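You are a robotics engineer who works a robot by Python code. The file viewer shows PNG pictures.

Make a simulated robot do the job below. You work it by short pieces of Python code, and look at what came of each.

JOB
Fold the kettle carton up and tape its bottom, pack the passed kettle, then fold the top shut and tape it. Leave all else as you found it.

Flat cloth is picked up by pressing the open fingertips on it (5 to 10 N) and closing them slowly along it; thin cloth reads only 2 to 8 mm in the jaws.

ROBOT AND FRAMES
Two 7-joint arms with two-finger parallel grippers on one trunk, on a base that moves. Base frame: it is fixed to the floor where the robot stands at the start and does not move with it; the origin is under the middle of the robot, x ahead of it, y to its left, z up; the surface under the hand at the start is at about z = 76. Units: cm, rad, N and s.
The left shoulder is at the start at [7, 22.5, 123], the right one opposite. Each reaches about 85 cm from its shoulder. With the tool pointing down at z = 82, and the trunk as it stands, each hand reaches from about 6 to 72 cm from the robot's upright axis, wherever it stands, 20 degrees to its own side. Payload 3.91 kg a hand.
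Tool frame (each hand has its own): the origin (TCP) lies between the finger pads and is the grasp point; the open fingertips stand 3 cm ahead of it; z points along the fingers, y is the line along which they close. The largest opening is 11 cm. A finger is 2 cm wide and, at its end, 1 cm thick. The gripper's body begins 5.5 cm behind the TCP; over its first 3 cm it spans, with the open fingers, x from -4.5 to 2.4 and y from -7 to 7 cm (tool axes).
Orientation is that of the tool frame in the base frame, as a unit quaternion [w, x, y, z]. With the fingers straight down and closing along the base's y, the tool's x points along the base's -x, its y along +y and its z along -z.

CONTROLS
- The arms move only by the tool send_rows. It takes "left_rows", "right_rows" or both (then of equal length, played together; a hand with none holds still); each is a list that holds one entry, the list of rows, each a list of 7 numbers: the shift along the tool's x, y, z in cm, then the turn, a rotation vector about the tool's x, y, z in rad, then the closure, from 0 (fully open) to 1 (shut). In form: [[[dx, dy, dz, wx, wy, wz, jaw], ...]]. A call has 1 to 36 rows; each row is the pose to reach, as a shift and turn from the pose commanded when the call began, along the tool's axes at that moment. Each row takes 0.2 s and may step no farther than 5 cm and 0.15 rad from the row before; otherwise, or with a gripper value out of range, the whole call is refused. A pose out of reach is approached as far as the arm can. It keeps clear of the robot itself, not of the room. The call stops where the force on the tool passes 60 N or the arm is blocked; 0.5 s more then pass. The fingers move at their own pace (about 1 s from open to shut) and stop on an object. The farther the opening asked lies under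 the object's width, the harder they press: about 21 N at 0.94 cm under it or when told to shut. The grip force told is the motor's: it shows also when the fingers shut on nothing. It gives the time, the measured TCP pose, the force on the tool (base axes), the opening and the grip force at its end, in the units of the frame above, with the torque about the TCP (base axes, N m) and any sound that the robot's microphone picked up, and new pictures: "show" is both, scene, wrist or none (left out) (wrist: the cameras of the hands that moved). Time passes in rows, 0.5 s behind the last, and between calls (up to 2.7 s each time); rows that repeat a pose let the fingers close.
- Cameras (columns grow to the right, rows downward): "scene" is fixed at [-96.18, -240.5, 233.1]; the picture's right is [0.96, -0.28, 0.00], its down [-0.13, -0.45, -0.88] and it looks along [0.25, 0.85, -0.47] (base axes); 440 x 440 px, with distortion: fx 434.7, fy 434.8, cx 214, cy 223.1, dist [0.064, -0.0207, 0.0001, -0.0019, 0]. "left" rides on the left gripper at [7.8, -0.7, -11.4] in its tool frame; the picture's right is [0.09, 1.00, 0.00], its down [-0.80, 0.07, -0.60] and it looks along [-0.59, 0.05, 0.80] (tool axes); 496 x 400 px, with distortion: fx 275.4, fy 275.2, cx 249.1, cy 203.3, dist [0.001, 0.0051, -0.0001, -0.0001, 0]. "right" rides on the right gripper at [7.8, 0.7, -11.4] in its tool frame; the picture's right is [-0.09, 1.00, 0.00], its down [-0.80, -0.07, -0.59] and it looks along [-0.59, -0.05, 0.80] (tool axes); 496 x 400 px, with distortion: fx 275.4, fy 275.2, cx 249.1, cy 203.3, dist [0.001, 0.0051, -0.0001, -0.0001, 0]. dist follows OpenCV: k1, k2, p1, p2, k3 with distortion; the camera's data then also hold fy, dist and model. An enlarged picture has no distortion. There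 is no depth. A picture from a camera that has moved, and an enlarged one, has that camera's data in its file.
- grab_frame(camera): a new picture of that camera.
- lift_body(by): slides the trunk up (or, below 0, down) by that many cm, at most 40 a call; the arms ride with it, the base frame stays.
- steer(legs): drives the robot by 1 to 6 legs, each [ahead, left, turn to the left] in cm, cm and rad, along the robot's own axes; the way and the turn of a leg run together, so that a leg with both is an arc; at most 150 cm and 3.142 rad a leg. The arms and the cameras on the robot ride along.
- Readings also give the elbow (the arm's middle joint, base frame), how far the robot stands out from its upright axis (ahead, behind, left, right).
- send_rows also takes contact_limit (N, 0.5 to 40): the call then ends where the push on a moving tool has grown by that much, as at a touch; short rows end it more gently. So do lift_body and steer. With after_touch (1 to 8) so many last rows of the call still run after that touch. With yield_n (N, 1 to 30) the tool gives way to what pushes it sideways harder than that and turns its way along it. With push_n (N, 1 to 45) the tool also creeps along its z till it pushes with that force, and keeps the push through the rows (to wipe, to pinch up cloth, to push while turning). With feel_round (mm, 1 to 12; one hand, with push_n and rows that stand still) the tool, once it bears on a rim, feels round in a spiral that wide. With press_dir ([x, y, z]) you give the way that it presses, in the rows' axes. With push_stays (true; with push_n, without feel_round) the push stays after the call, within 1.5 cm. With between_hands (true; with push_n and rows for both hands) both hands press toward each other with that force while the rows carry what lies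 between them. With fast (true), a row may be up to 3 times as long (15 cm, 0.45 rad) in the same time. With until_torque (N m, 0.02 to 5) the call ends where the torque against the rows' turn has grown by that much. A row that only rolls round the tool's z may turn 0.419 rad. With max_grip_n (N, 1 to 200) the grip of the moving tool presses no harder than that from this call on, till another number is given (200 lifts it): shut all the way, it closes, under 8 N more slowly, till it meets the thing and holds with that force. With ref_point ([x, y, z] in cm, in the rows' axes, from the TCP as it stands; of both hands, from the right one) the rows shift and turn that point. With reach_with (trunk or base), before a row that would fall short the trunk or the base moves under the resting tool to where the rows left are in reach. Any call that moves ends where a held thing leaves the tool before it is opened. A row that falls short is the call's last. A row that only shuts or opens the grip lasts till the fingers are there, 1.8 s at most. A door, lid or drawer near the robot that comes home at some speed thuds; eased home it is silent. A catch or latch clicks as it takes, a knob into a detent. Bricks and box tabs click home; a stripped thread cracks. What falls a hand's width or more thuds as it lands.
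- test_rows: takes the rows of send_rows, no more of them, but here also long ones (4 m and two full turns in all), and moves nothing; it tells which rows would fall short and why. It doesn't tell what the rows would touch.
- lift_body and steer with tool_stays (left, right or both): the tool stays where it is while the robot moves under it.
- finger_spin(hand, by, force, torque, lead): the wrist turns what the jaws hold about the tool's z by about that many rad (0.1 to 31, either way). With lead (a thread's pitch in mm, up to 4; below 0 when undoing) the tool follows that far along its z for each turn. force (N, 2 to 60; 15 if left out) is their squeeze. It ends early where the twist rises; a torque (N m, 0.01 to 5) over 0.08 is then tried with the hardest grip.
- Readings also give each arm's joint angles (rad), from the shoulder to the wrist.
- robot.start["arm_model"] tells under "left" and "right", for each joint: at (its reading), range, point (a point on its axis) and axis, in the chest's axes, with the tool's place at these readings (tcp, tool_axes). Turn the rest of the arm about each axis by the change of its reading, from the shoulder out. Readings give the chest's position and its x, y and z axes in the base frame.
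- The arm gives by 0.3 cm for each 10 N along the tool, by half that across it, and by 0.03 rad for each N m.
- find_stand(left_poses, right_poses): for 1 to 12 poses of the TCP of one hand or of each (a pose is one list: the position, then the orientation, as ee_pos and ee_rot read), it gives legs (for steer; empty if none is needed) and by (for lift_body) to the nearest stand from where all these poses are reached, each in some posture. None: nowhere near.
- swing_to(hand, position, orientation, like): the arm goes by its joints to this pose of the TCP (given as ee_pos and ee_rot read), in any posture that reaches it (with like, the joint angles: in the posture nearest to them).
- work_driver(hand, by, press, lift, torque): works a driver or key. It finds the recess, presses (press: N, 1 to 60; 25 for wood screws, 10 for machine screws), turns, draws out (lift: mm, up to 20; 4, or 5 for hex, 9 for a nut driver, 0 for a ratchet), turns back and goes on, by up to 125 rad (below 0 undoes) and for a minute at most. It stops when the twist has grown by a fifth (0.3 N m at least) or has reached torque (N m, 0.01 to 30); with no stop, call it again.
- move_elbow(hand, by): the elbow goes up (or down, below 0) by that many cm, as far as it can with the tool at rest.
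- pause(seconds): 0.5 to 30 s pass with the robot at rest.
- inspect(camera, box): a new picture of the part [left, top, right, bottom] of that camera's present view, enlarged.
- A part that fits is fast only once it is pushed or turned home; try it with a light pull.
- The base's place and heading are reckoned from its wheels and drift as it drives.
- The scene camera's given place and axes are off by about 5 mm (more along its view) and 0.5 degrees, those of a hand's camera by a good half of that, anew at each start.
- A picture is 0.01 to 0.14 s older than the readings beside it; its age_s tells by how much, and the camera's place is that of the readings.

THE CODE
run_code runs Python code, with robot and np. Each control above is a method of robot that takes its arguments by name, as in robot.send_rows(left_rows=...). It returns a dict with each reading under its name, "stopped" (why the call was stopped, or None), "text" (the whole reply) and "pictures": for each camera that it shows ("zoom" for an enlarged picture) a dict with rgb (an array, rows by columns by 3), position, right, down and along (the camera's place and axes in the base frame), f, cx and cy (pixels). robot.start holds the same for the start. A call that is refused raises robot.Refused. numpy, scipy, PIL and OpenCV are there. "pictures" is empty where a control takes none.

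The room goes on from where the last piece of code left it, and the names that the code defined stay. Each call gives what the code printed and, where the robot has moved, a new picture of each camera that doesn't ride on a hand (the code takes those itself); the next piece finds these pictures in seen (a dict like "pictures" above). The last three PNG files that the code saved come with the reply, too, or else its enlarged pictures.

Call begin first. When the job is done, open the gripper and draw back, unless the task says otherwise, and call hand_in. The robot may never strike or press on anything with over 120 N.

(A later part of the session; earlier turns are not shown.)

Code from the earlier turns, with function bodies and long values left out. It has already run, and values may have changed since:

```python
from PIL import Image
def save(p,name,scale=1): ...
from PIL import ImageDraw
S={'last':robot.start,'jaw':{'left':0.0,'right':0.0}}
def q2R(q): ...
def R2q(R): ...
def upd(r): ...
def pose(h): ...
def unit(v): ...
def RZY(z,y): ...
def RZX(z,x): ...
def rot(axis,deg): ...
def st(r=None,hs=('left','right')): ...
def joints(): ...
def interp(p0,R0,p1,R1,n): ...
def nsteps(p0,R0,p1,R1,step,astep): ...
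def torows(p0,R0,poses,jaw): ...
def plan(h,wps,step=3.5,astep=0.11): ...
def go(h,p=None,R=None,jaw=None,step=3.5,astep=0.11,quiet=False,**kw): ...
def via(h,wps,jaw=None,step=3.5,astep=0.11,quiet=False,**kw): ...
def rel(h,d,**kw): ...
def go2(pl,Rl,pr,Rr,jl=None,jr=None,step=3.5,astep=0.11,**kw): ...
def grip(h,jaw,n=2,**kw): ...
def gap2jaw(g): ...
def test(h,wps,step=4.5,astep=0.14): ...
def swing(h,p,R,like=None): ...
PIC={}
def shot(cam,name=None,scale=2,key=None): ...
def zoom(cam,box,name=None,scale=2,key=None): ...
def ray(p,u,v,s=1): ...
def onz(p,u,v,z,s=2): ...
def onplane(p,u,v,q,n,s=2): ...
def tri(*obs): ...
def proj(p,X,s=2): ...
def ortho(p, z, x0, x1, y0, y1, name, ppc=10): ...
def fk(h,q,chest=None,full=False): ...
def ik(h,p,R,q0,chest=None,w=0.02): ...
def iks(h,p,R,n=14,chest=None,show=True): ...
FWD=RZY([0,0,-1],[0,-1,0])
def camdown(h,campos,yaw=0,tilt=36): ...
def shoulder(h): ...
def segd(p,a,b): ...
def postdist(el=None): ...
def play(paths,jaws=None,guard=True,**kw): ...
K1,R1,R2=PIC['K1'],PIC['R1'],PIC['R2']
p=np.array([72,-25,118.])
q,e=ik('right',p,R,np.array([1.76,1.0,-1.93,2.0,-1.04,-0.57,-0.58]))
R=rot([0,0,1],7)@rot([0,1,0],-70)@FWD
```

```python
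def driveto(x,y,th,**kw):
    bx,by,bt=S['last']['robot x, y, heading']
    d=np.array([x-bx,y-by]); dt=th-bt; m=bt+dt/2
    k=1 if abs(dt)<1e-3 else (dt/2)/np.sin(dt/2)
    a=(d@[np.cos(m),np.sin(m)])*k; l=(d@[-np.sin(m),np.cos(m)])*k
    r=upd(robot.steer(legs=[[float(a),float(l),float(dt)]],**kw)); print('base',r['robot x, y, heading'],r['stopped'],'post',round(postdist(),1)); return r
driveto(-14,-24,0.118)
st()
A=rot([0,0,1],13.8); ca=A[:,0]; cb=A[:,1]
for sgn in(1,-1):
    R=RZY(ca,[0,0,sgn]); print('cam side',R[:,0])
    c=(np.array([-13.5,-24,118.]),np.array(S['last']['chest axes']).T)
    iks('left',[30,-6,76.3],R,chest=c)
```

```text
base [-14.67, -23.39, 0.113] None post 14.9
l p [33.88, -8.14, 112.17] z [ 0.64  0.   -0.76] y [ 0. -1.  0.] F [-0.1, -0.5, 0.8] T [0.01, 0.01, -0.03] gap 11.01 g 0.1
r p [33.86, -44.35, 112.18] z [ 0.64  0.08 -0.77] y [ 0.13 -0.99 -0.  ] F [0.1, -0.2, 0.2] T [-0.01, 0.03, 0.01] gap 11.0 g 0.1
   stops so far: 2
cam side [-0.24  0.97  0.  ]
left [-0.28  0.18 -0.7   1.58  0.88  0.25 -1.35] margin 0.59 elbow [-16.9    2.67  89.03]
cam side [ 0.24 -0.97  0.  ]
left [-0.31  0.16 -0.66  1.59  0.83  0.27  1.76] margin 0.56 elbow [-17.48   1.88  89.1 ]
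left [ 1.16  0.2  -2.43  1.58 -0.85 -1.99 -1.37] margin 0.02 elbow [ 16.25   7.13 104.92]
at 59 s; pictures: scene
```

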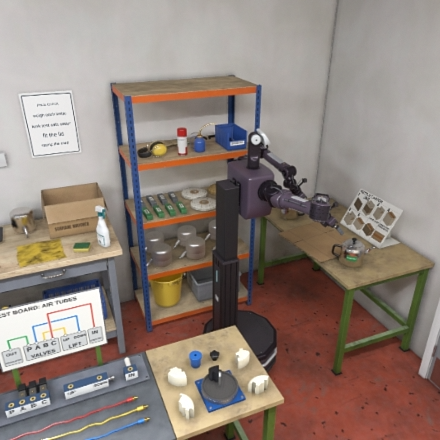

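```python
driveto(-20,-33,0.118)
def jpath(h,q1,n=8,q0=None):
    q0=np.array(S['last'][h+'_joint angles']) if q0 is None else q0
    for t in np.linspace(0,1,n+1):
        p,R,pts=fk(h,q0+(q1-q0)*t,full=True); print('%.2f'%t,'tcp',p,'z',R[:,2],'elbow',pts[3],'post %.0f'%postdist(pts[3]) if h=='left' else '')
r=upd(robot.lift_body(by=-12)); joints()
RP=RZY(ca,[0,0,1])
sol=iks('left',[24,-8,92],RP)
jpath('left',sol[0][0])
```

```text
base [-20.13, -33.49, 0.117] None post 24.0
left [1.749, 0.665, -1.885, 2.112, -1.114, -0.658, -0.328] elbow [5.63, 9.69, 129.14]
right [2.019, 1.36, -2.218, 2.349, -0.871, -0.62, -0.805] elbow [0.04, -82.57, 127.57]
base [-20.12, -33.46, 0.119] chest [-20.14, -33.42, 125.26] out [53.8, 26.5, 46.5, 58.8] t 63.3
left [-0.31  0.47 -0.65  1.93  0.87 -0.01 -1.33] margin 0.59 elbow [-24.57   1.43  98.75]
0.00 tcp [ 27.97 -17.81 100.34] z [ 0.65  0.   -0.76] elbow [  5.86   9.73 129.05] post 24
0.12 tcp [ 24.83 -28.04  97.23] z [ 0.52 -0.32 -0.79] elbow [  6.58   9.14 122.97] post 25
0.25 tcp [ 22.43 -36.41  97.86] z [ 0.43 -0.6  -0.67] elbow [  5.74   8.38 116.81] post 25
0.38 tcp [ 22.12 -41.43 100.83] z [ 0.43 -0.78 -0.45] elbow [  3.36   7.47 110.99] post 26
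0.50 tcp [ 24.19 -42.12 103.94] z [ 0.53 -0.83 -0.2 ] elbow [ -0.44   6.42 105.89] post 26
0.62 tcp [ 27.59 -38.22 105.03] z [ 0.7  -0.71 -0.01] elbow [ -5.46   5.25 101.86] post 27
0.75 tcp [ 30.15 -30.31 102.92] z [ 0.88 -0.46  0.08] elbow [-11.41   4.    99.2 ] post 27
0.88 tcp [ 29.49 -19.67  97.95] z [ 0.99 -0.13  0.06] elbow [-17.91   2.71  98.13] post 28
1.00 tcp [24. -8. 92.] z [0.97 0.24 0.  ] elbow [-24.57   1.43  98.75] post 28
at 63 s; pictures: scene
```

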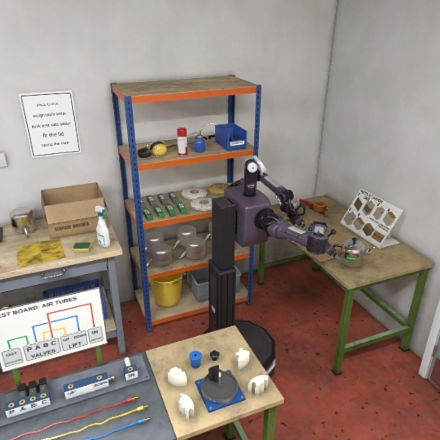

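```python
go('right',[25,-62,108])
test('left',[([22,-10,95],RP)])
go('left',[22,-10,95],RP); joints()
```

```text
r p [25.01, -61.69, 108.13] z [ 0.64  0.08 -0.76] y [ 0.13 -0.99 -0.  ] F [0.6, 0.4, -1.0] T [0.01, -0.01, 0.02] gap 11.0 g 0.1
   right joints allow a turn about the tool's z of: [3.84, -1.92] | stops so far: 2
every row is in reach
l p [22.02, -9.88, 95.14] z [0.97 0.24 0.  ] y [-0.  0.  1.] F [0.4, -0.7, 0.1] T [-0.02, -0.04, -0.03] gap 11.01 g 0.1
   left joints allow a turn about the tool's z of: [1.745, -4.363] | stops so far: 2
left [0.225, 0.763, -1.415, 1.995, 1.47, -0.311, -1.248] elbow [-13.38, 9.72, 102.86]
right [2.206, 1.791, -1.953, 2.461, -1.262, -0.328, -0.963] elbow [-10.63, -84.57, 121.94]
base [-20.12, -33.46, 0.119] chest [-20.42, -33.44, 125.19] out [48.3, 26.5, 48.5, 59.4] t 69.5
at 70 s; pictures: scene
```

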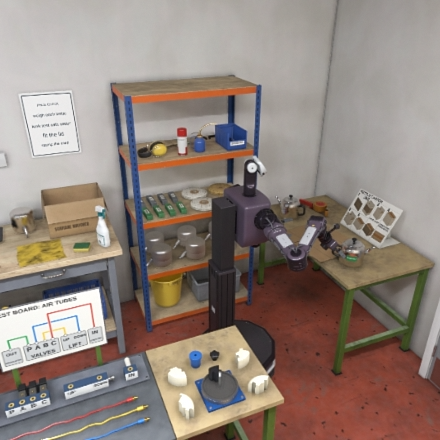

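```python
r=upd(robot.lift_body(by=-10)); 
test('left',[([23,-7,77.0],RP)])
go('left',[23,-7,77.0],RP); joints()
def upright(p,name,scale=2):
    # rotate picture in 90 deg steps so base z is up
    a=np.degrees(np.arctan2(p['right'][2],-p['down'][2])); k=int(round(a/90))%4
    im=Image.fromarray(np.ascontiguousarray(np.rot90(p['rgb'],k))); im=im.resize((im.width*scale,im.height*scale),Image.LANCZOS); im.save(name); return k
shot('left','a.png',key='E1')
uv=proj(PIC['E1'],[33.3,-5,76.3],1)[0]; print(uv)
zoom('left',[uv[0]-60,uv[1]-70,uv[0]+60,uv[1]+70],'b.png',2,key='E2')
```

```text
every row is in reach
l p [22.94, -6.99, 77.0] z [0.97 0.24 0.  ] y [-0.01  0.    1.  ] F [-0.1, -0.5, -0.1] T [0.03, 0.0, 0.02] gap 11.01 g 0.0
   left joints allow a turn about the tool's z of: [1.92, -4.538] | stops so far: 2
left [0.014, 0.674, -1.148, 1.71, 1.25, -0.124, -1.031] elbow [-17.64, 6.88, 90.78]
right [2.185, 1.789, -1.934, 2.463, -1.258, -0.326, -0.962] elbow [-10.86, -84.84, 112.33]
base [-20.12, -33.46, 0.119] chest [-20.42, -33.48, 115.18] out [49.7, 26.5, 47.5, 59.4] t 72.2
[239.29 124.85]
at 72 s; pictures: scene, a.png, b.png
```

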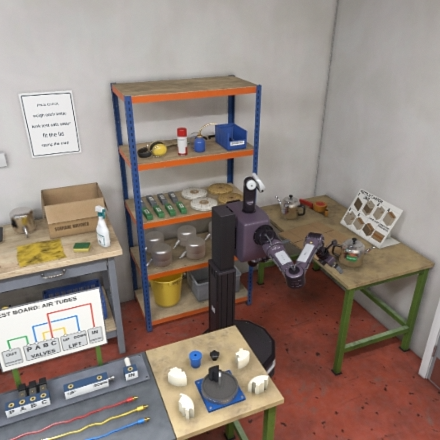

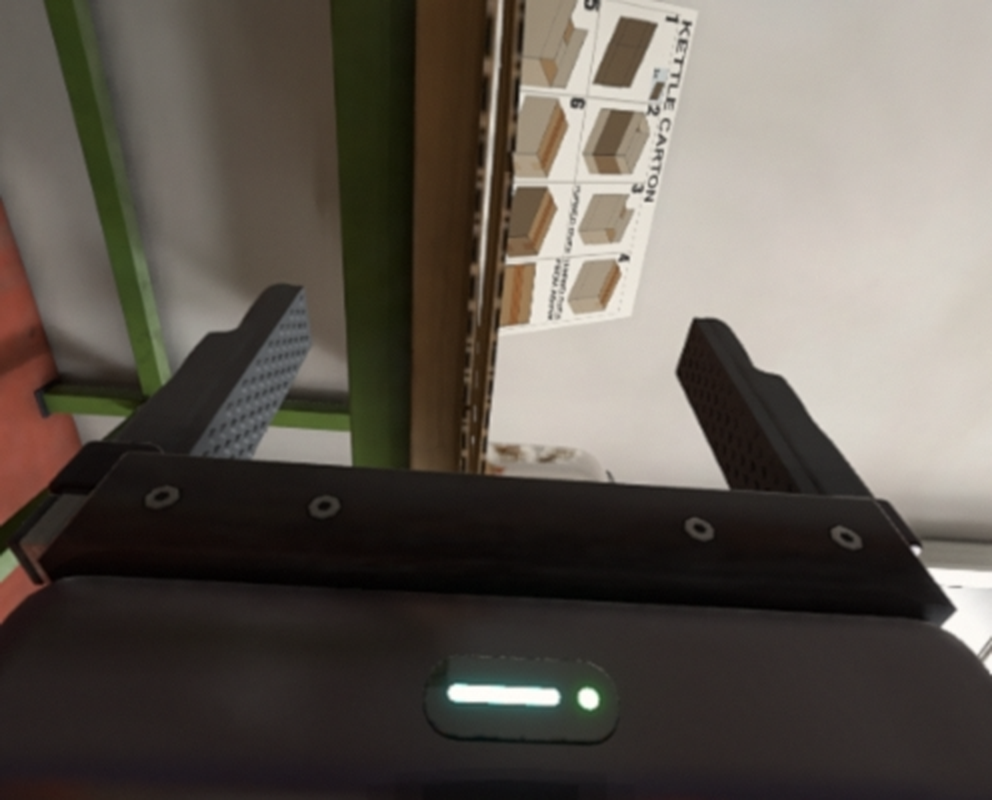

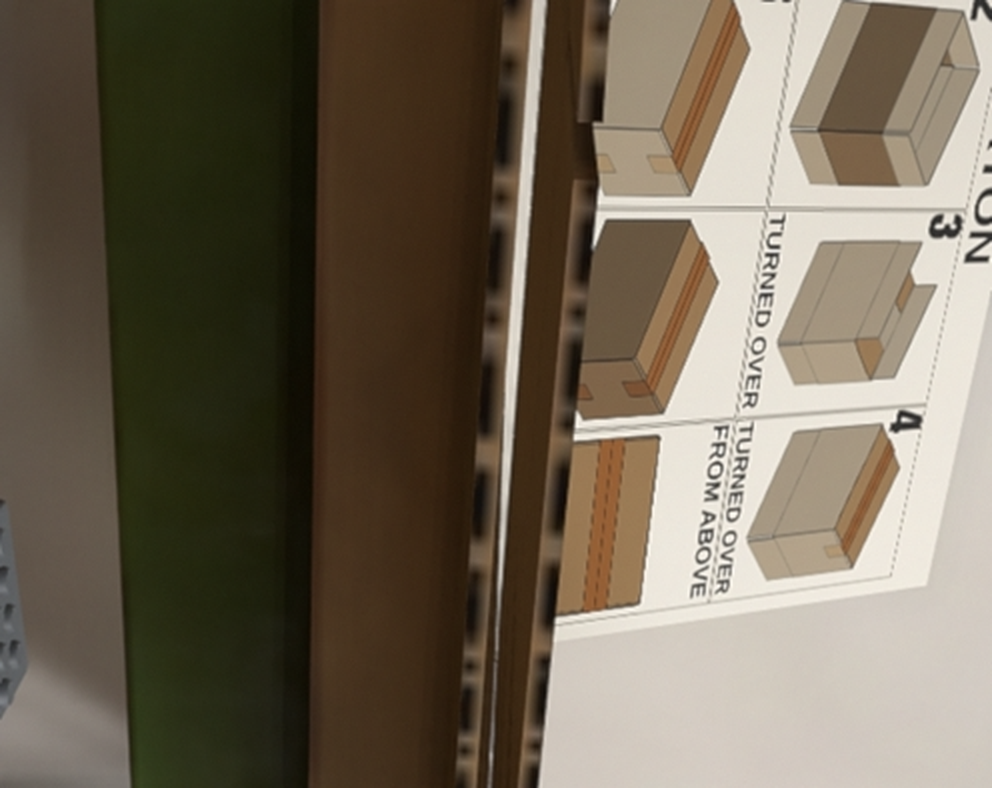

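```python
E2=PIC['E2']; e0=np.array([32.25,-0.85,76.5])
for uv in[(492,190),(519,190),(573,190),(597,190),(590,122),(585,181),(470,500),(497,500),(543,500),(568,500)]: print(uv,onplane(E2,*uv,e0,ca))
print('slit top',tri((E2,597,181,2),(PIC['L2'],683,203,2)))
print('bench edge',[onplane(E2,*uv,[36.2,-0.85,76],[0.993,0.118,0]) for uv in[(317,190),(310,700)]])
```

```text
(492, 190) [32.59 -2.23 76.02]
(519, 190) [32.58 -2.2  76.38]
(573, 190) [32.57 -2.14 77.1 ]
(597, 190) [32.56 -2.11 77.41]
(590, 122) [32.36 -1.31 77.23]
(585, 181) [32.54 -2.01 77.24]
(470, 500) [33.65 -6.55 75.99]
(497, 500) [33.64 -6.51 76.39]
(543, 500) [33.63 -6.45 77.08]
(568, 500) [33.62 -6.42 77.46]
slit top (array([32.31, -1.52, 77.36]), np.float64(0.4825460652866421))
bench edge [array([36.39, -2.47, 73.27]), array([ 37.42, -11.11,  73.28])]
at 72 s; pictures: none, as the robot has not moved
```

```python
grip('left',gap2jaw(3.0),n=6)
g=S['last']['left_finger_gap']
p,R=pose('left')
z=zoom('left',[195,120,295,200],None,key='F1')
im=Image.fromarray(z['rgb']).resize((992,788),Image.LANCZOS); d=ImageDraw.Draw(im)
for sy in(-1,1):
    for sx in(-1,1):
        for t in(0,1):
            u,v=proj(z,p+R@np.array([sx,sy*(g/2+t),3]))[0]; d.ellipse([u-3,v-3,u+3,v+3],fill=(255,0,0)); print(sx,sy,t,u,v)
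im.save('a.png')
for uv in[(580,100),(603,100)]: print(uv,onplane(E2,*uv,e0,ca))
```

```text
l p [22.89, -7.01, 77.01] z [ 0.97  0.24 -0.  ] y [ 0. -0.  1.] F [-0.6, 0.1, -0.8] T [0.01, 0.01, 0.0] gap 3.0 g 0.0
   left joints allow a turn about the tool's z of: [1.92, -4.538] | stops so far: 2
-1 -1 0 286.08485430488145 535.8952885207118
-1 -1 1 122.07542290059831 523.6126050413911
1 -1 0 297.43761792306657 232.1378021324865
1 -1 1 120.84194799564222 217.87708152864138
-1 1 0 771.9785743291814 572.2839200557889
-1 1 1 931.9300595147721 584.2627035181804
1 1 0 820.1176465038945 274.34605025014605
1 1 1 992.0149206254862 288.22735889048795
(580, 100) [32.3  -1.06 77.08]
(603, 100) [32.3  -1.04 77.37]
at 74 s; pictures: scene, a.png
```

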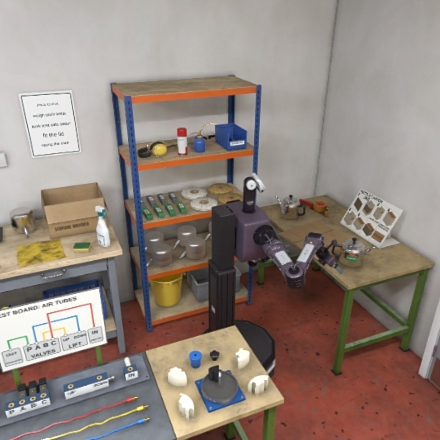

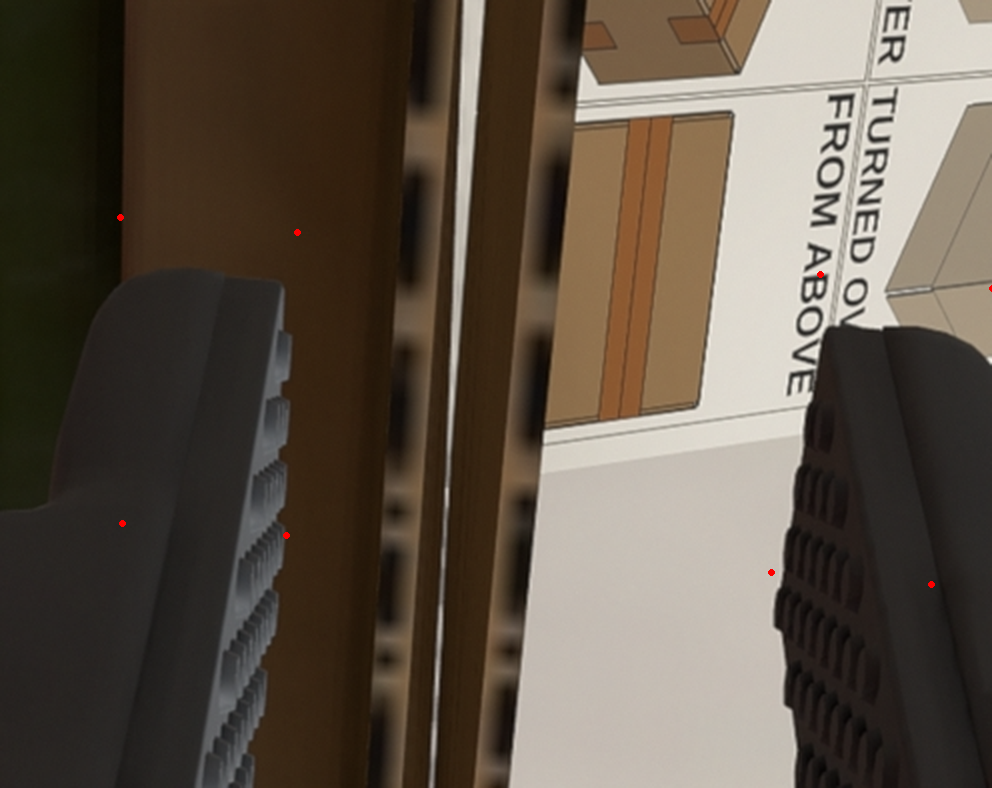

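```python
def tipgo(h,tip,R,t,**kw): return go(h,np.array(tip,float)-R@np.array(t,float),R,**kw)
def pitched(b): return rot(cb,b)@RP
TL=np.array([0,-1.5,3.0])
Epos=np.array([32.0,0.3,76.80])
tipgo('left',Epos-3*ca,pitched(33),TL); 
tipgo('left',Epos-1.0*ca,pitched(33),TL,step=1); joints()
p,R=pose('left'); print('tip',p+R@TL)
zoom('left',[185,100,305,200],'a.png',key='F2')
uv=proj(PIC['S1'],Epos,1)[0]
zoom('scene',[uv[0]-20,uv[1]-20,uv[0]+20,uv[1]+20],'b.png')
```

```text
l p [27.64, -0.81, 79.82] z [ 0.82  0.2  -0.54] y [0.53 0.13 0.84] F [0.9, 0.6, 0.1] T [0.01, 0.0, -0.02] gap 3.0 g 0.1
   left joints allow a turn about the tool's z of: [2.793, -3.665] | stops so far: 2
l p [29.18, -0.25, 79.52] z [ 0.81  0.2  -0.55] y [0.53 0.13 0.84] F [-0.4, -0.4, -0.1] T [0.01, 0.04, 0.03] gap 3.0 g 0.1
   left joints allow a turn about the tool's z of: [3.316, -3.316] | stops so far: 2
left [0.141, 1.016, -0.773, 1.984, 0.244, -0.853, -0.496] elbow [-15.6, 14.88, 98.46]
right [2.183, 1.789, -1.934, 2.463, -1.258, -0.328, -0.96] elbow [-10.83, -84.56, 111.76]
base [-20.12, -33.46, 0.119] chest [-20.41, -33.43, 115.18] out [57.5, 26.5, 55.2, 59.3] t 76.9
tip [30.82  0.16 76.62]
at 77 s; pictures: scene, a.png, b.png
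```

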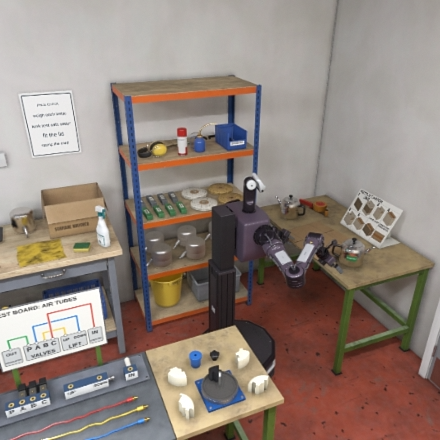

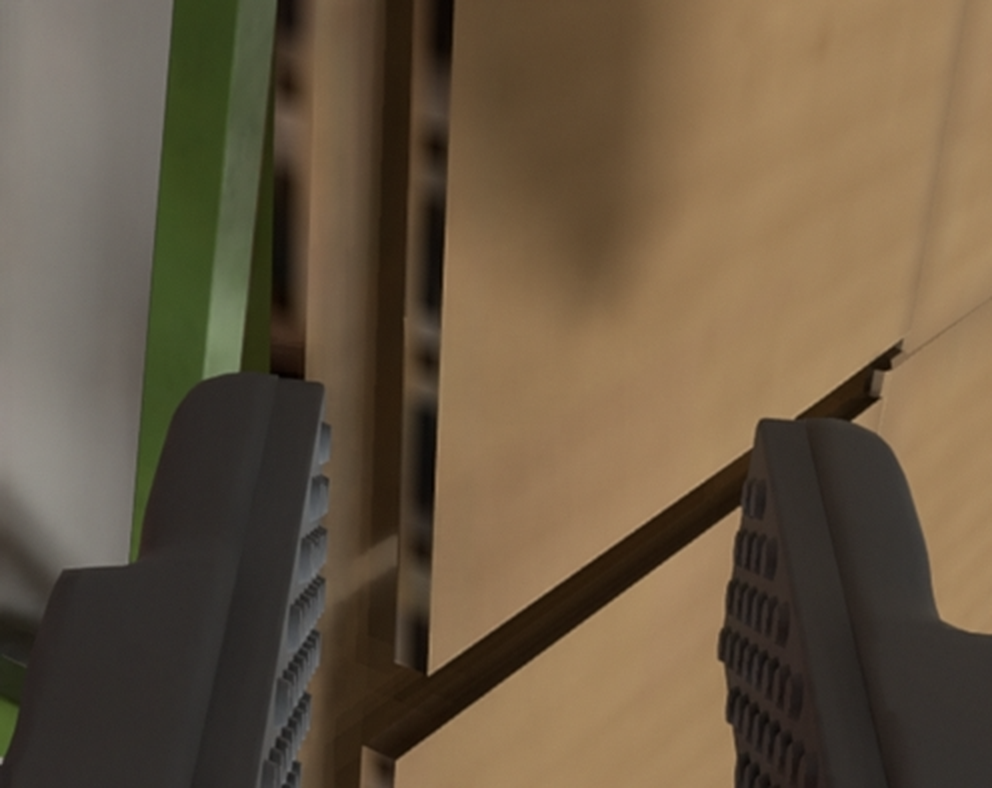

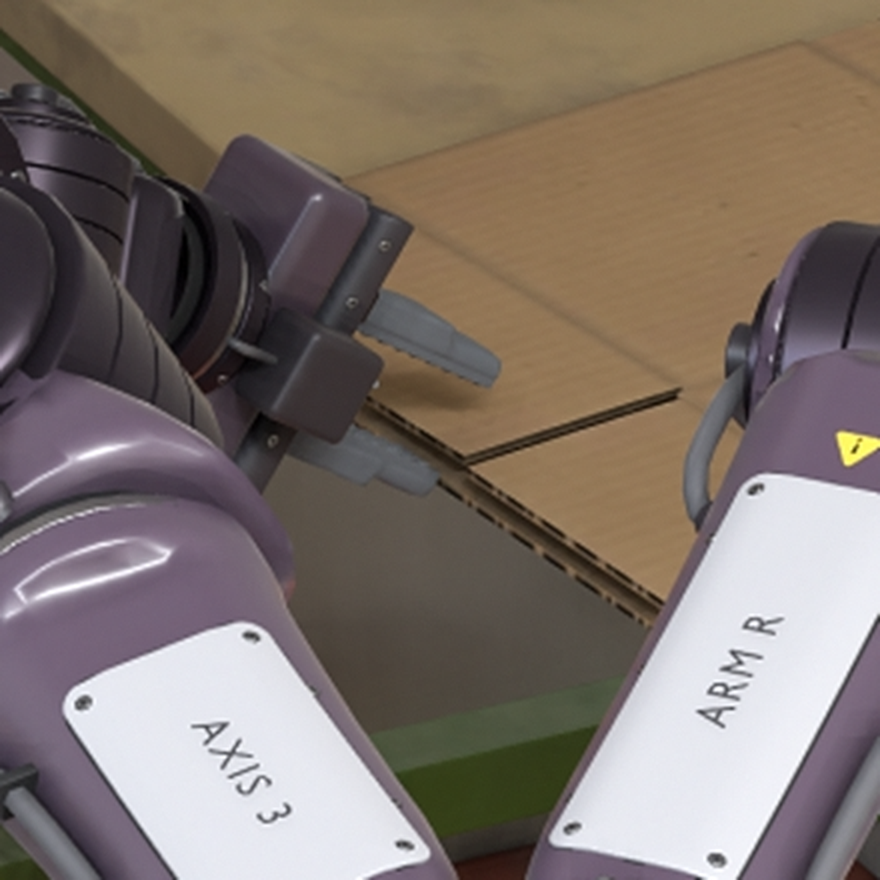

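```python
F2=PIC['F2']
print(tri((F2,428,675,2),(E2,603,121,2)),tri((F2,396,663,2),(E2,579,121,2)))
print('bottom layer top edge',onplane(F2,305,370,[32.2,-1.2,76.4],ca),onz(F2,305,370,76.38))
p,R=pose('left'); tip=p+R@TL
rel('left',np.array([0,0,76.82-tip[2]])+0.6*ca,step=0.4)
p,R=pose('left'); print('tip',p+R@TL)
zoom('left',[185,100,305,200],'a.png',key='F2b')
```

```text
(array([31.68, -1.33, 77.38]), np.float64(0.022235233465430538)) (array([31.69, -1.35, 77.07]), np.float64(0.017059090683367063))
bottom layer top edge [31.76  0.57 75.7 ] [30.77  0.87 76.38]
l p [29.81, -0.26, 79.81] z [ 0.81  0.2  -0.55] y [0.53 0.13 0.84] F [-0.2, -0.4, 1.0] T [-0.02, 0.04, 0.01] gap 3.0 g 0.0
   left joints allow a turn about the tool's z of: [3.491, -3.316] | stops so far: 2
tip [31.44  0.15 76.91]
at 78 s; pictures: scene, a.png
```

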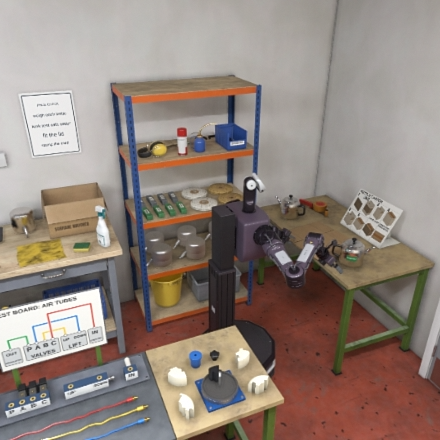

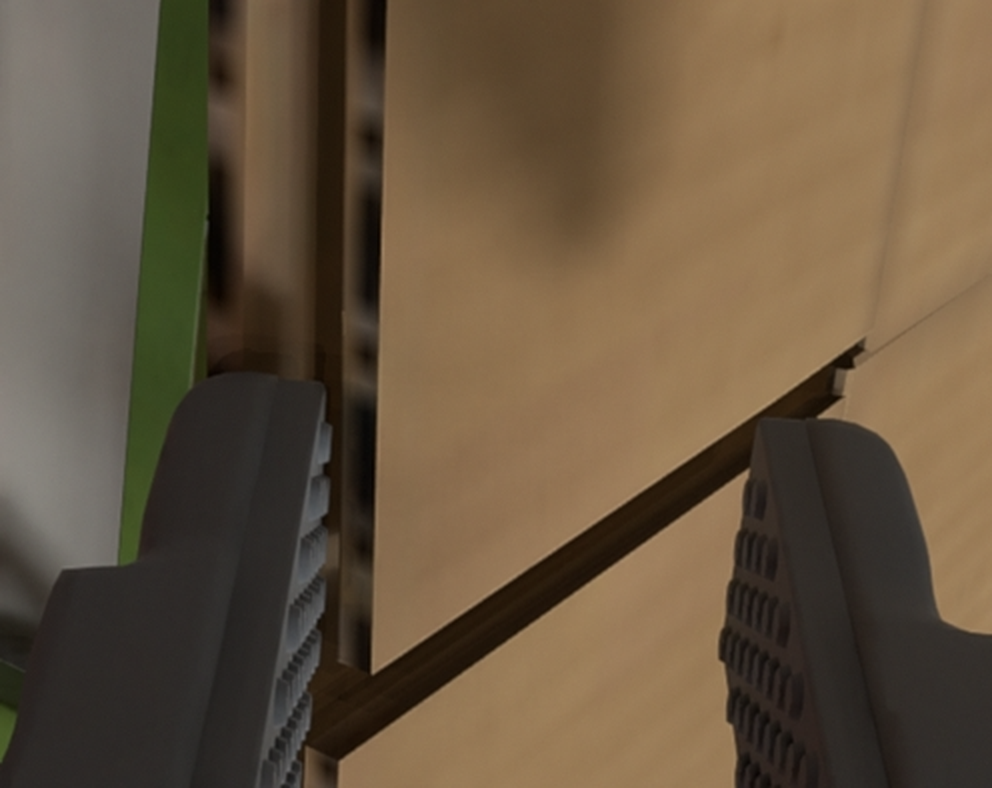

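```python
rel('left',0.45*ca+np.array([0,0,-0.05]),step=0.2)
p,R=pose('left'); print('tip',p+R@TL)
zoom('left',[185,100,305,200],'a.png',key='F2c')
rel('left',0.15*ca+np.array([0,0,0.7]),step=0.2)
p,R=pose('left'); print('tip',p+R@TL)
zoom('left',[185,100,305,200],'b.png',key='F2d')
uv=proj(PIC['S1'],Epos,1)[0]
zoom('scene',[uv[0]-20,uv[1]-20,uv[0]+20,uv[1]+20],'c.png')
```

```text
l p [30.23, -0.15, 79.8] z [ 0.81  0.2  -0.55] y [0.53 0.13 0.84] F [-2.4, 0.1, 2.1] T [0.01, 0.02, -0.02] gap 2.97 g 0.1
   left joints allow a turn about the tool's z of: [3.491, -3.316] | stops so far: 2
tip [31.86  0.26 76.9 ]
l p [30.33, 0.02, 80.44] z [ 0.81  0.2  -0.55] y [0.53 0.13 0.84] F [0.1, -0.9, -1.2] T [-0.06, 0.01, 0.01] gap 3.01 g 0.1
   left joints allow a turn about the tool's z of: [2.967, -3.142] | stops so far: 2
tip [31.97  0.42 77.54]
at 80 s; pictures: scene, a.png, b.png, c.png
```

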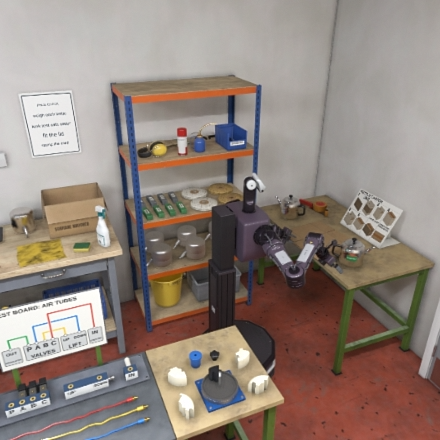

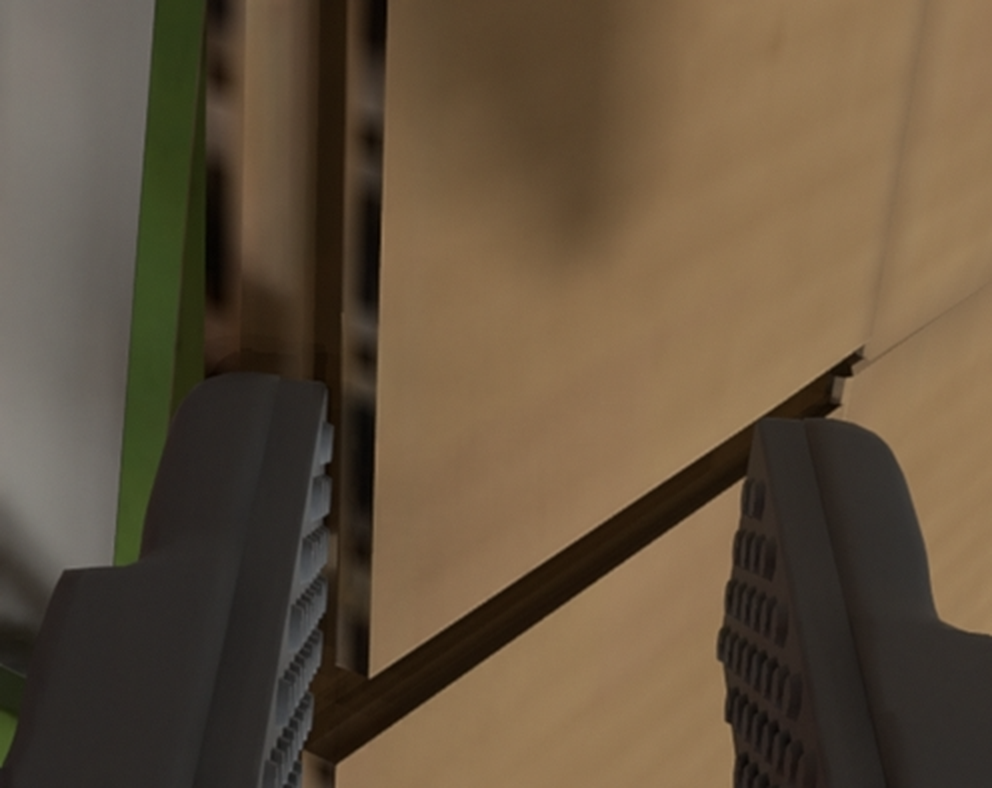

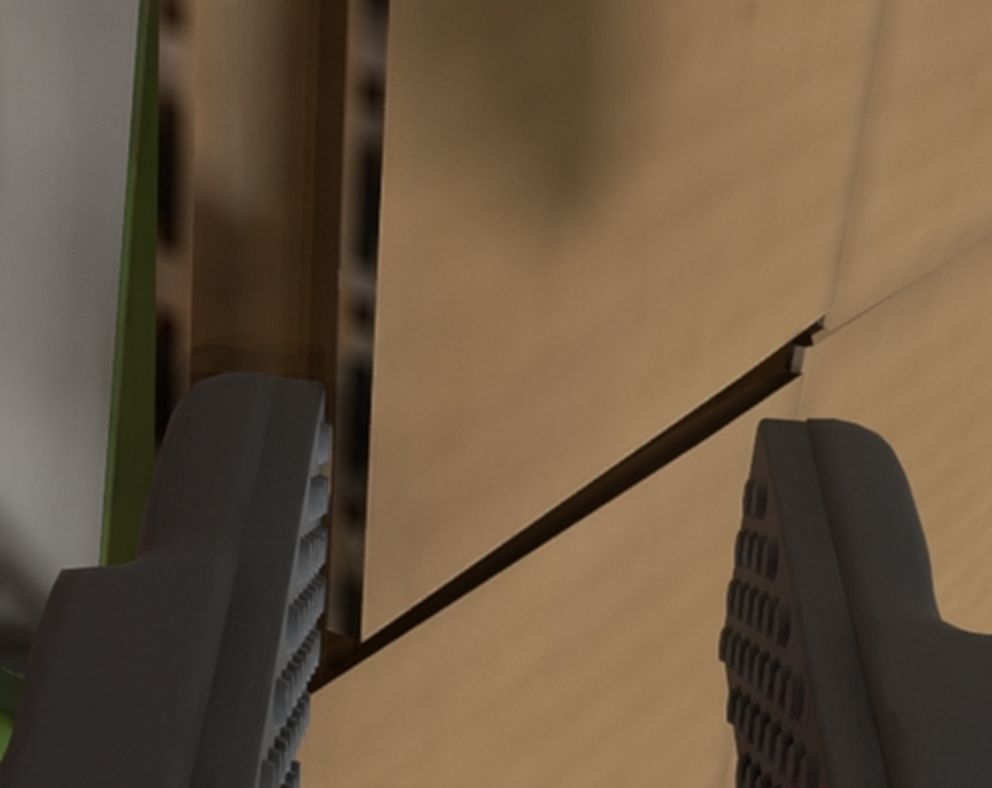

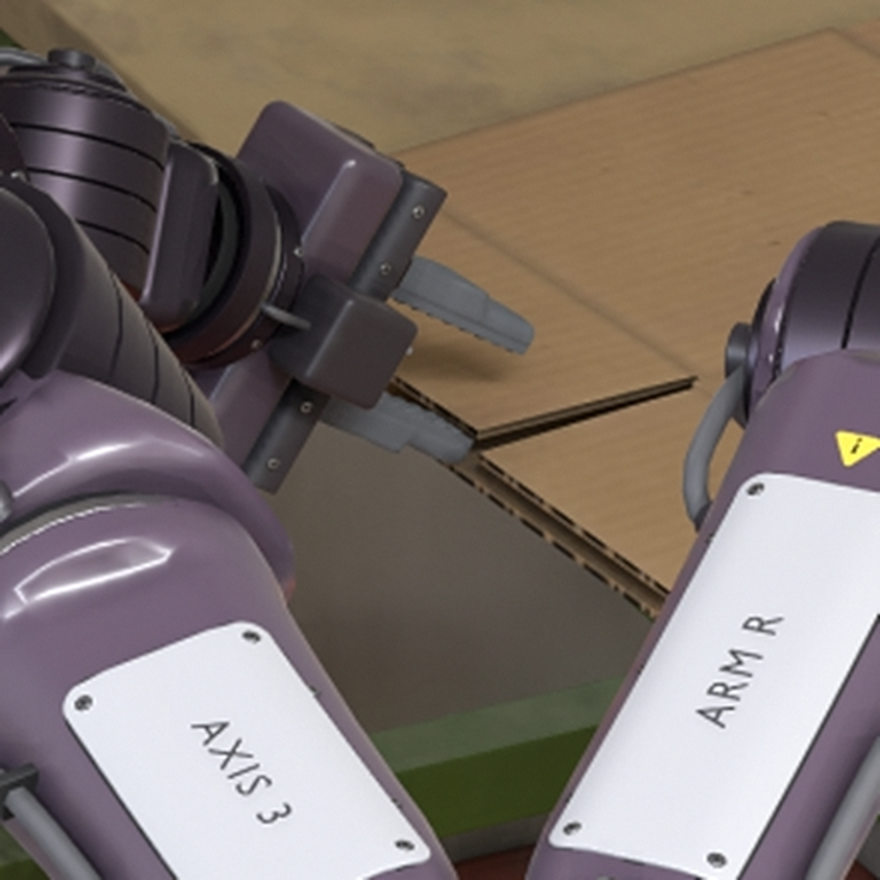

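```python
p,R=pose('left'); tip=p+R@TL
t1=tip+0.3*ca+np.array([0,0,0.3]); 
P=[]
for i in range(1,9):
    Rr=pitched(33-28*i/8); P.append((tip+(t1-tip)*i/8-Rr@TL,Rr))
Rr=pitched(5)
for i in range(1,6): P.append((t1+ca*0.5*i-Rr@TL,Rr))
st(play({'left':P}),('left',))
p,R=pose('left'); print('tip',p+R@TL)
shot('left','a.png')
zoom('scene',[uv[0]-20,uv[1]-20,uv[0]+20,uv[1]+20],'c.png')
```

```text
l p [32.06, 0.36, 79.82] z [ 0.97  0.24 -0.09] y [0.09 0.02 1.  ] F [-1.1, -1.0, 0.1] T [0.02, 0.0, -0.01] gap 3.0 g 0.0
   left joints allow a turn about the tool's z of: [2.269, -4.712] | stops so far: 2
tip [34.83  1.05 78.06]
at 82 s; pictures: scene, a.png, c.png
```

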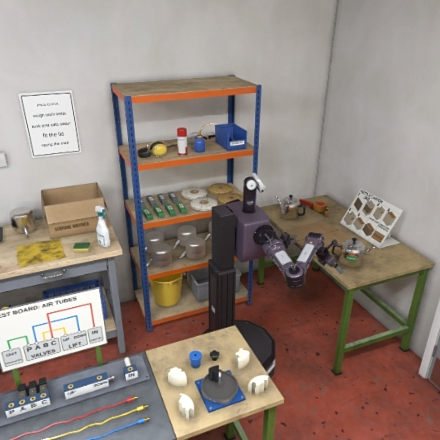

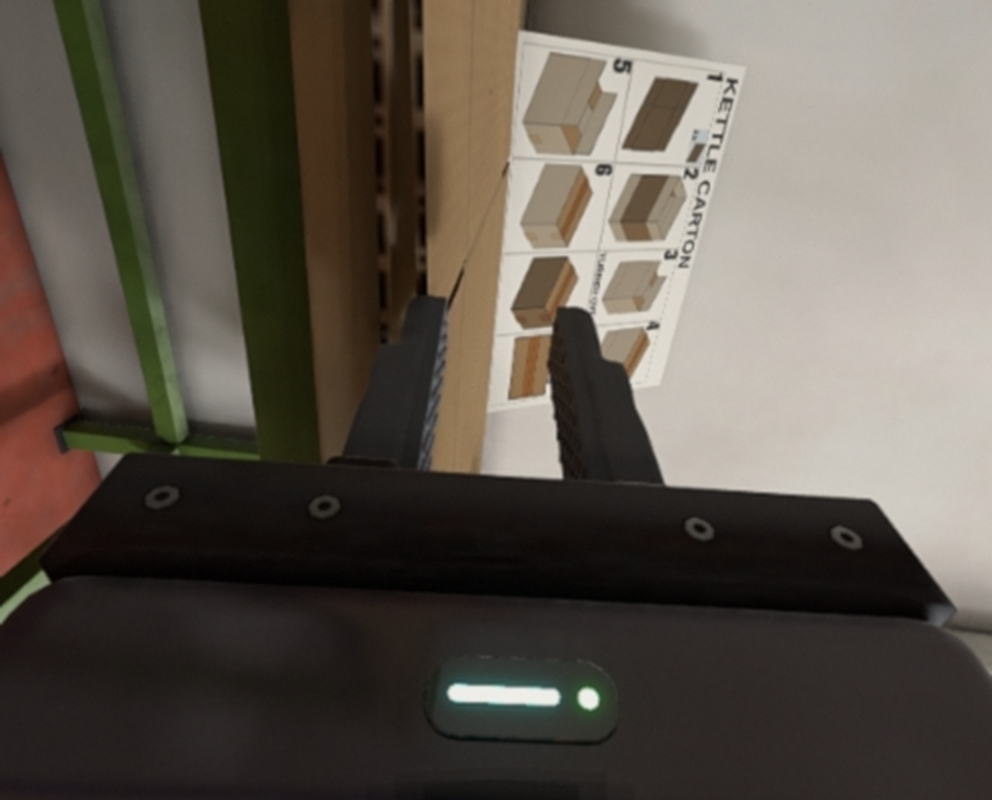

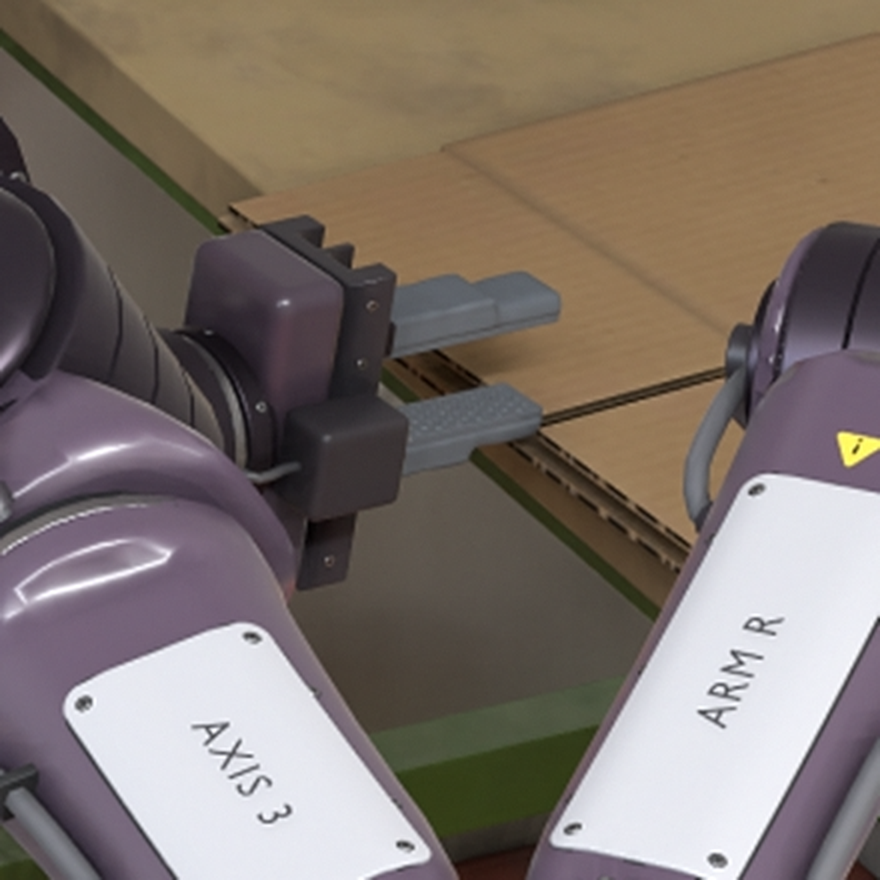

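```python
go('left',[25,-5,77.0],RP)
shot('left','a.png',key='E3')
uv=proj(PIC['E3'],[35.3,-1,76.7],1)[0]; print(uv)
zoom('left',[uv[0]-60,max(0,uv[1]-50),uv[0]+60,max(0,uv[1]-50)+100],'b.png',2,key='E4')
go('left',[26,-3,88],pitched(35))
shot('left','c.png',key='E5')
```

```text
l p [24.94, -4.92, 76.78] z [0.97 0.24 0.  ] y [-0. -0.  1.] F [0.2, 0.4, 1.2] T [-0.03, 0.0, 0.01] gap 3.0 g 0.1
   left joints allow a turn about the tool's z of: [2.094, -4.538] | stops so far: 2
[251.2   99.51]
l p [25.9, -3.05, 87.91] z [ 0.8   0.2  -0.57] y [0.56 0.14 0.82] F [-0.8, -0.2, -0.4] T [-0.01, 0.0, 0.0] gap 3.0 g 0.1
   left joints allow a turn about the tool's z of: [3.142, -2.793] | stops so far: 2
at 86 s; pictures: scene, a.png, b.png, c.png
```

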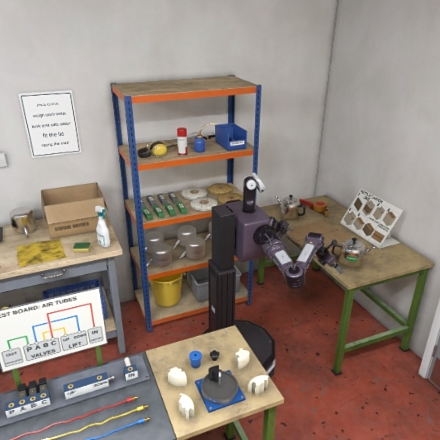

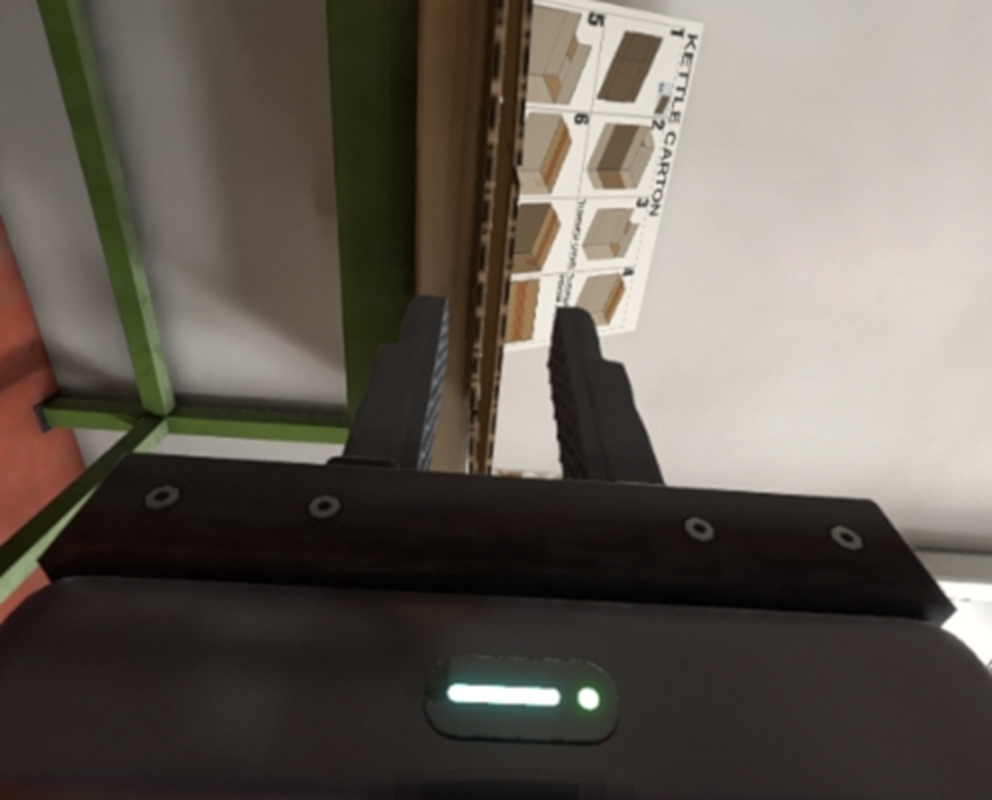

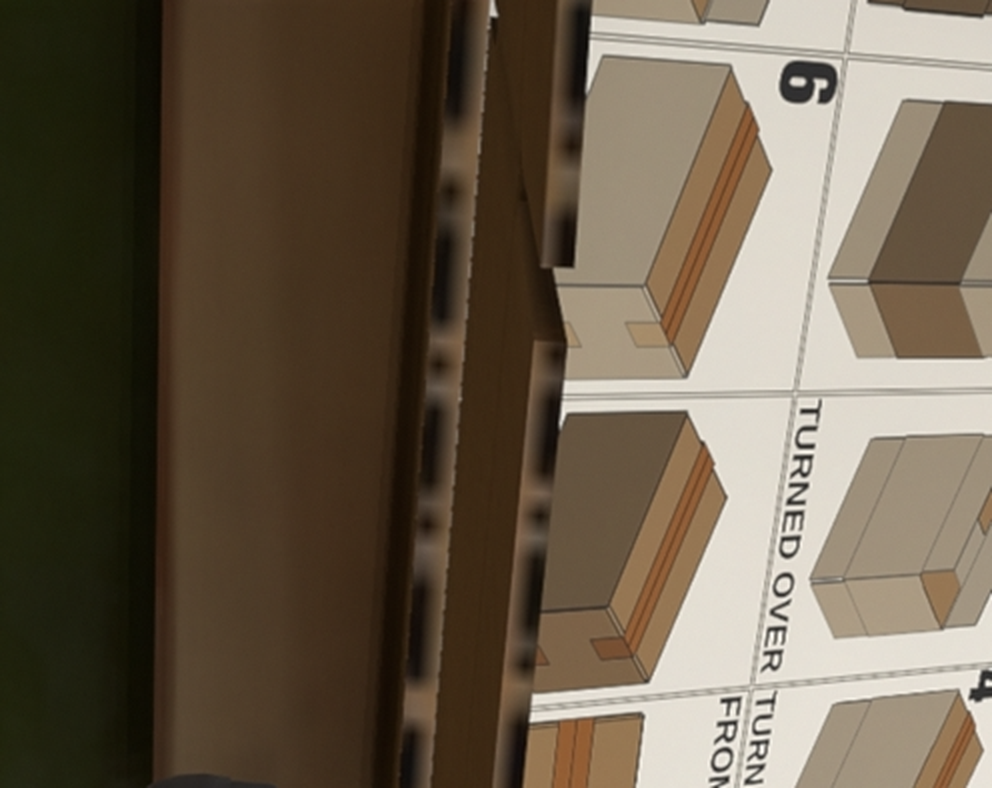

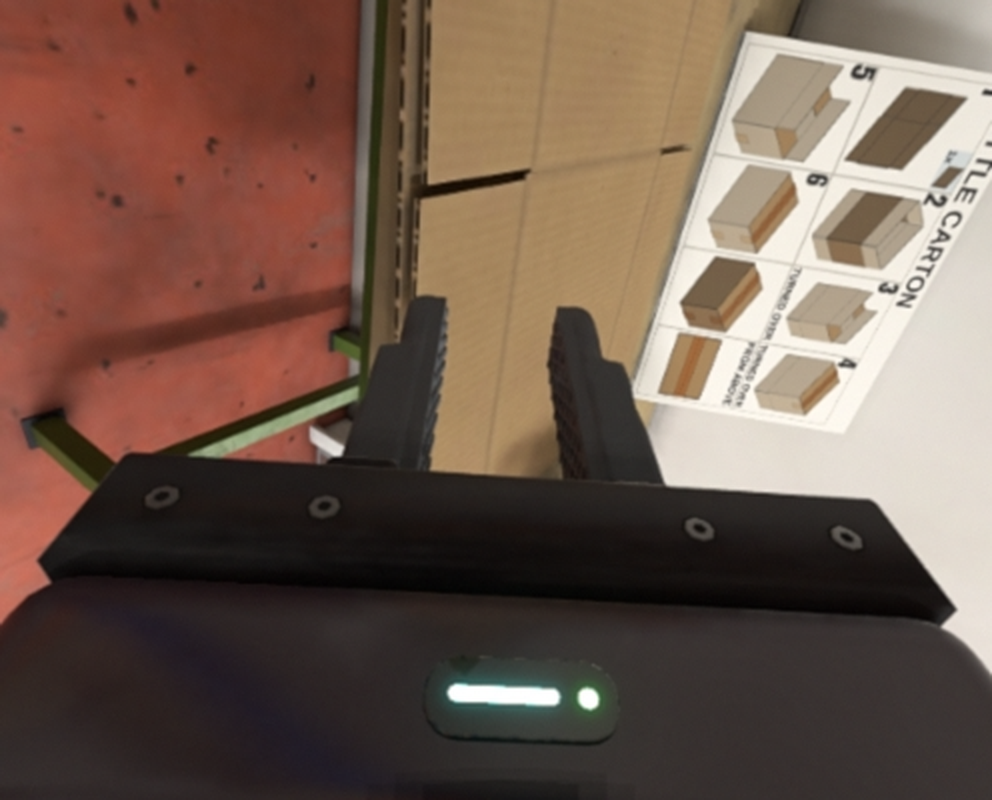

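```python
E4,E5=PIC['E4'],PIC['E5']
c1=tri((E4,574,267,2),(E5,423,186,2)); print(c1, tri((E4,566,341,2),(E5,421,198,2)))
a=onz(E5,422,191,77.45); b=onz(E5,688,149,77.45); m=onz(E5,529,174,77.45); print(a,m,b,np.degrees(np.arctan2(*(b-a)[1::-1])))
print(onz(E5,431,10,77.2),onz(E5,417,290,77.45))
for uv in[(541,267),(574,267),(436,267),(466,267)]: print(uv,onplane(E4,*uv,c1[0],ca))
sc=shot('scene',key='S2')
zoom('scene',[290,200,380,290],'a.png')
```

```text
(array([34.69,  0.18, 77.31]), np.float64(0.06976835008057003)) (array([34.72, -0.4 , 77.29]), np.float64(0.0057062717593337016))
[34.52 -0.08 77.45] [43.27  1.45 77.45] [70.85  6.24 77.45] 9.86882504581585
[33.73  6.31 77.2 ] [35.29 -4.56 77.45]
(541, 267) [34.68  0.22 76.99]
(574, 267) [34.68  0.25 77.3 ]
(436, 267) [34.7   0.14 75.99]
(466, 267) [34.7   0.16 76.28]
at 86 s; pictures: a.png
```

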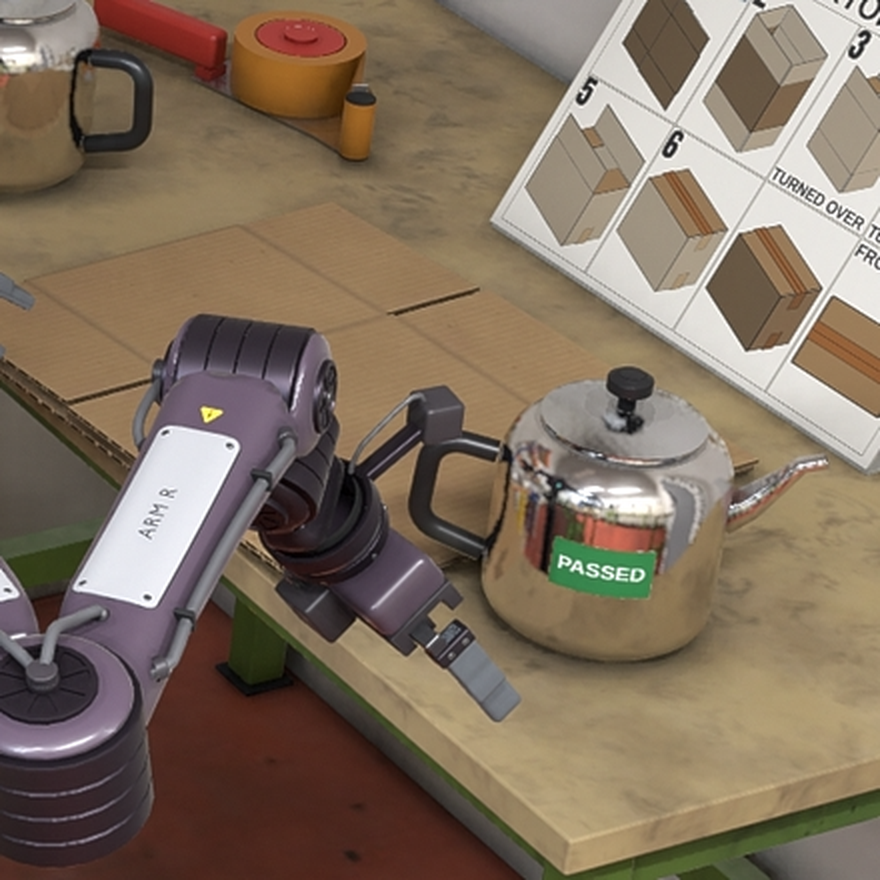

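```python
A=rot([0,0,1],9.0); ca=A[:,0]; cb=A[:,1]; RP=RZY(ca,[0,0,1])
Epos=np.array([34.69,0.18,76.70])+1.4*cb
tipgo('left',Epos-2.5*ca+[0,0,3],pitched(38),TL,quiet=True)
tipgo('left',Epos-0.8*ca,pitched(38),TL,step=1,quiet=True)
tipgo('left',Epos-0.3*ca,pitched(38),TL,step=0.3,quiet=True)
p,R=pose('left'); print('tip',p+R@TL)
tipgo('left',Epos+0.55*ca,pitched(38),TL,step=0.2)
p,R=pose('left'); print('tip',p+R@TL)
zoom('left',[185,100,305,200],'a.png')
rel('left',0.2*ca+np.array([0,0,0.75]),step=0.2)
p,R=pose('left'); print('tip',p+R@TL)
zoom('left',[185,100,305,200],'b.png')
```

```text
tip [34.32  1.63 76.69]
l p [33.58, 1.39, 80.03] z [ 0.78  0.13 -0.61] y [0.61 0.1  0.79] F [-1.5, 0.0, 3.2] T [0.01, 0.01, 0.02] gap 2.98 g 0.0
   left joints allow a turn about the tool's z of: [3.142, -2.618] | stops so far: 2
tip [35.01  1.62 77.01]
l p [33.75, 1.37, 80.52] z [ 0.78  0.13 -0.61] y [0.61 0.1  0.79] F [-0.4, -0.5, -1.0] T [0.0, 0.01, -0.04] gap 3.02 g 0.4
   left joints allow a turn about the tool's z of: [3.142, -2.618] | stops so far: 2
tip [35.18  1.6  77.5 ]
at 91 s; pictures: scene, a.png, b.png
```

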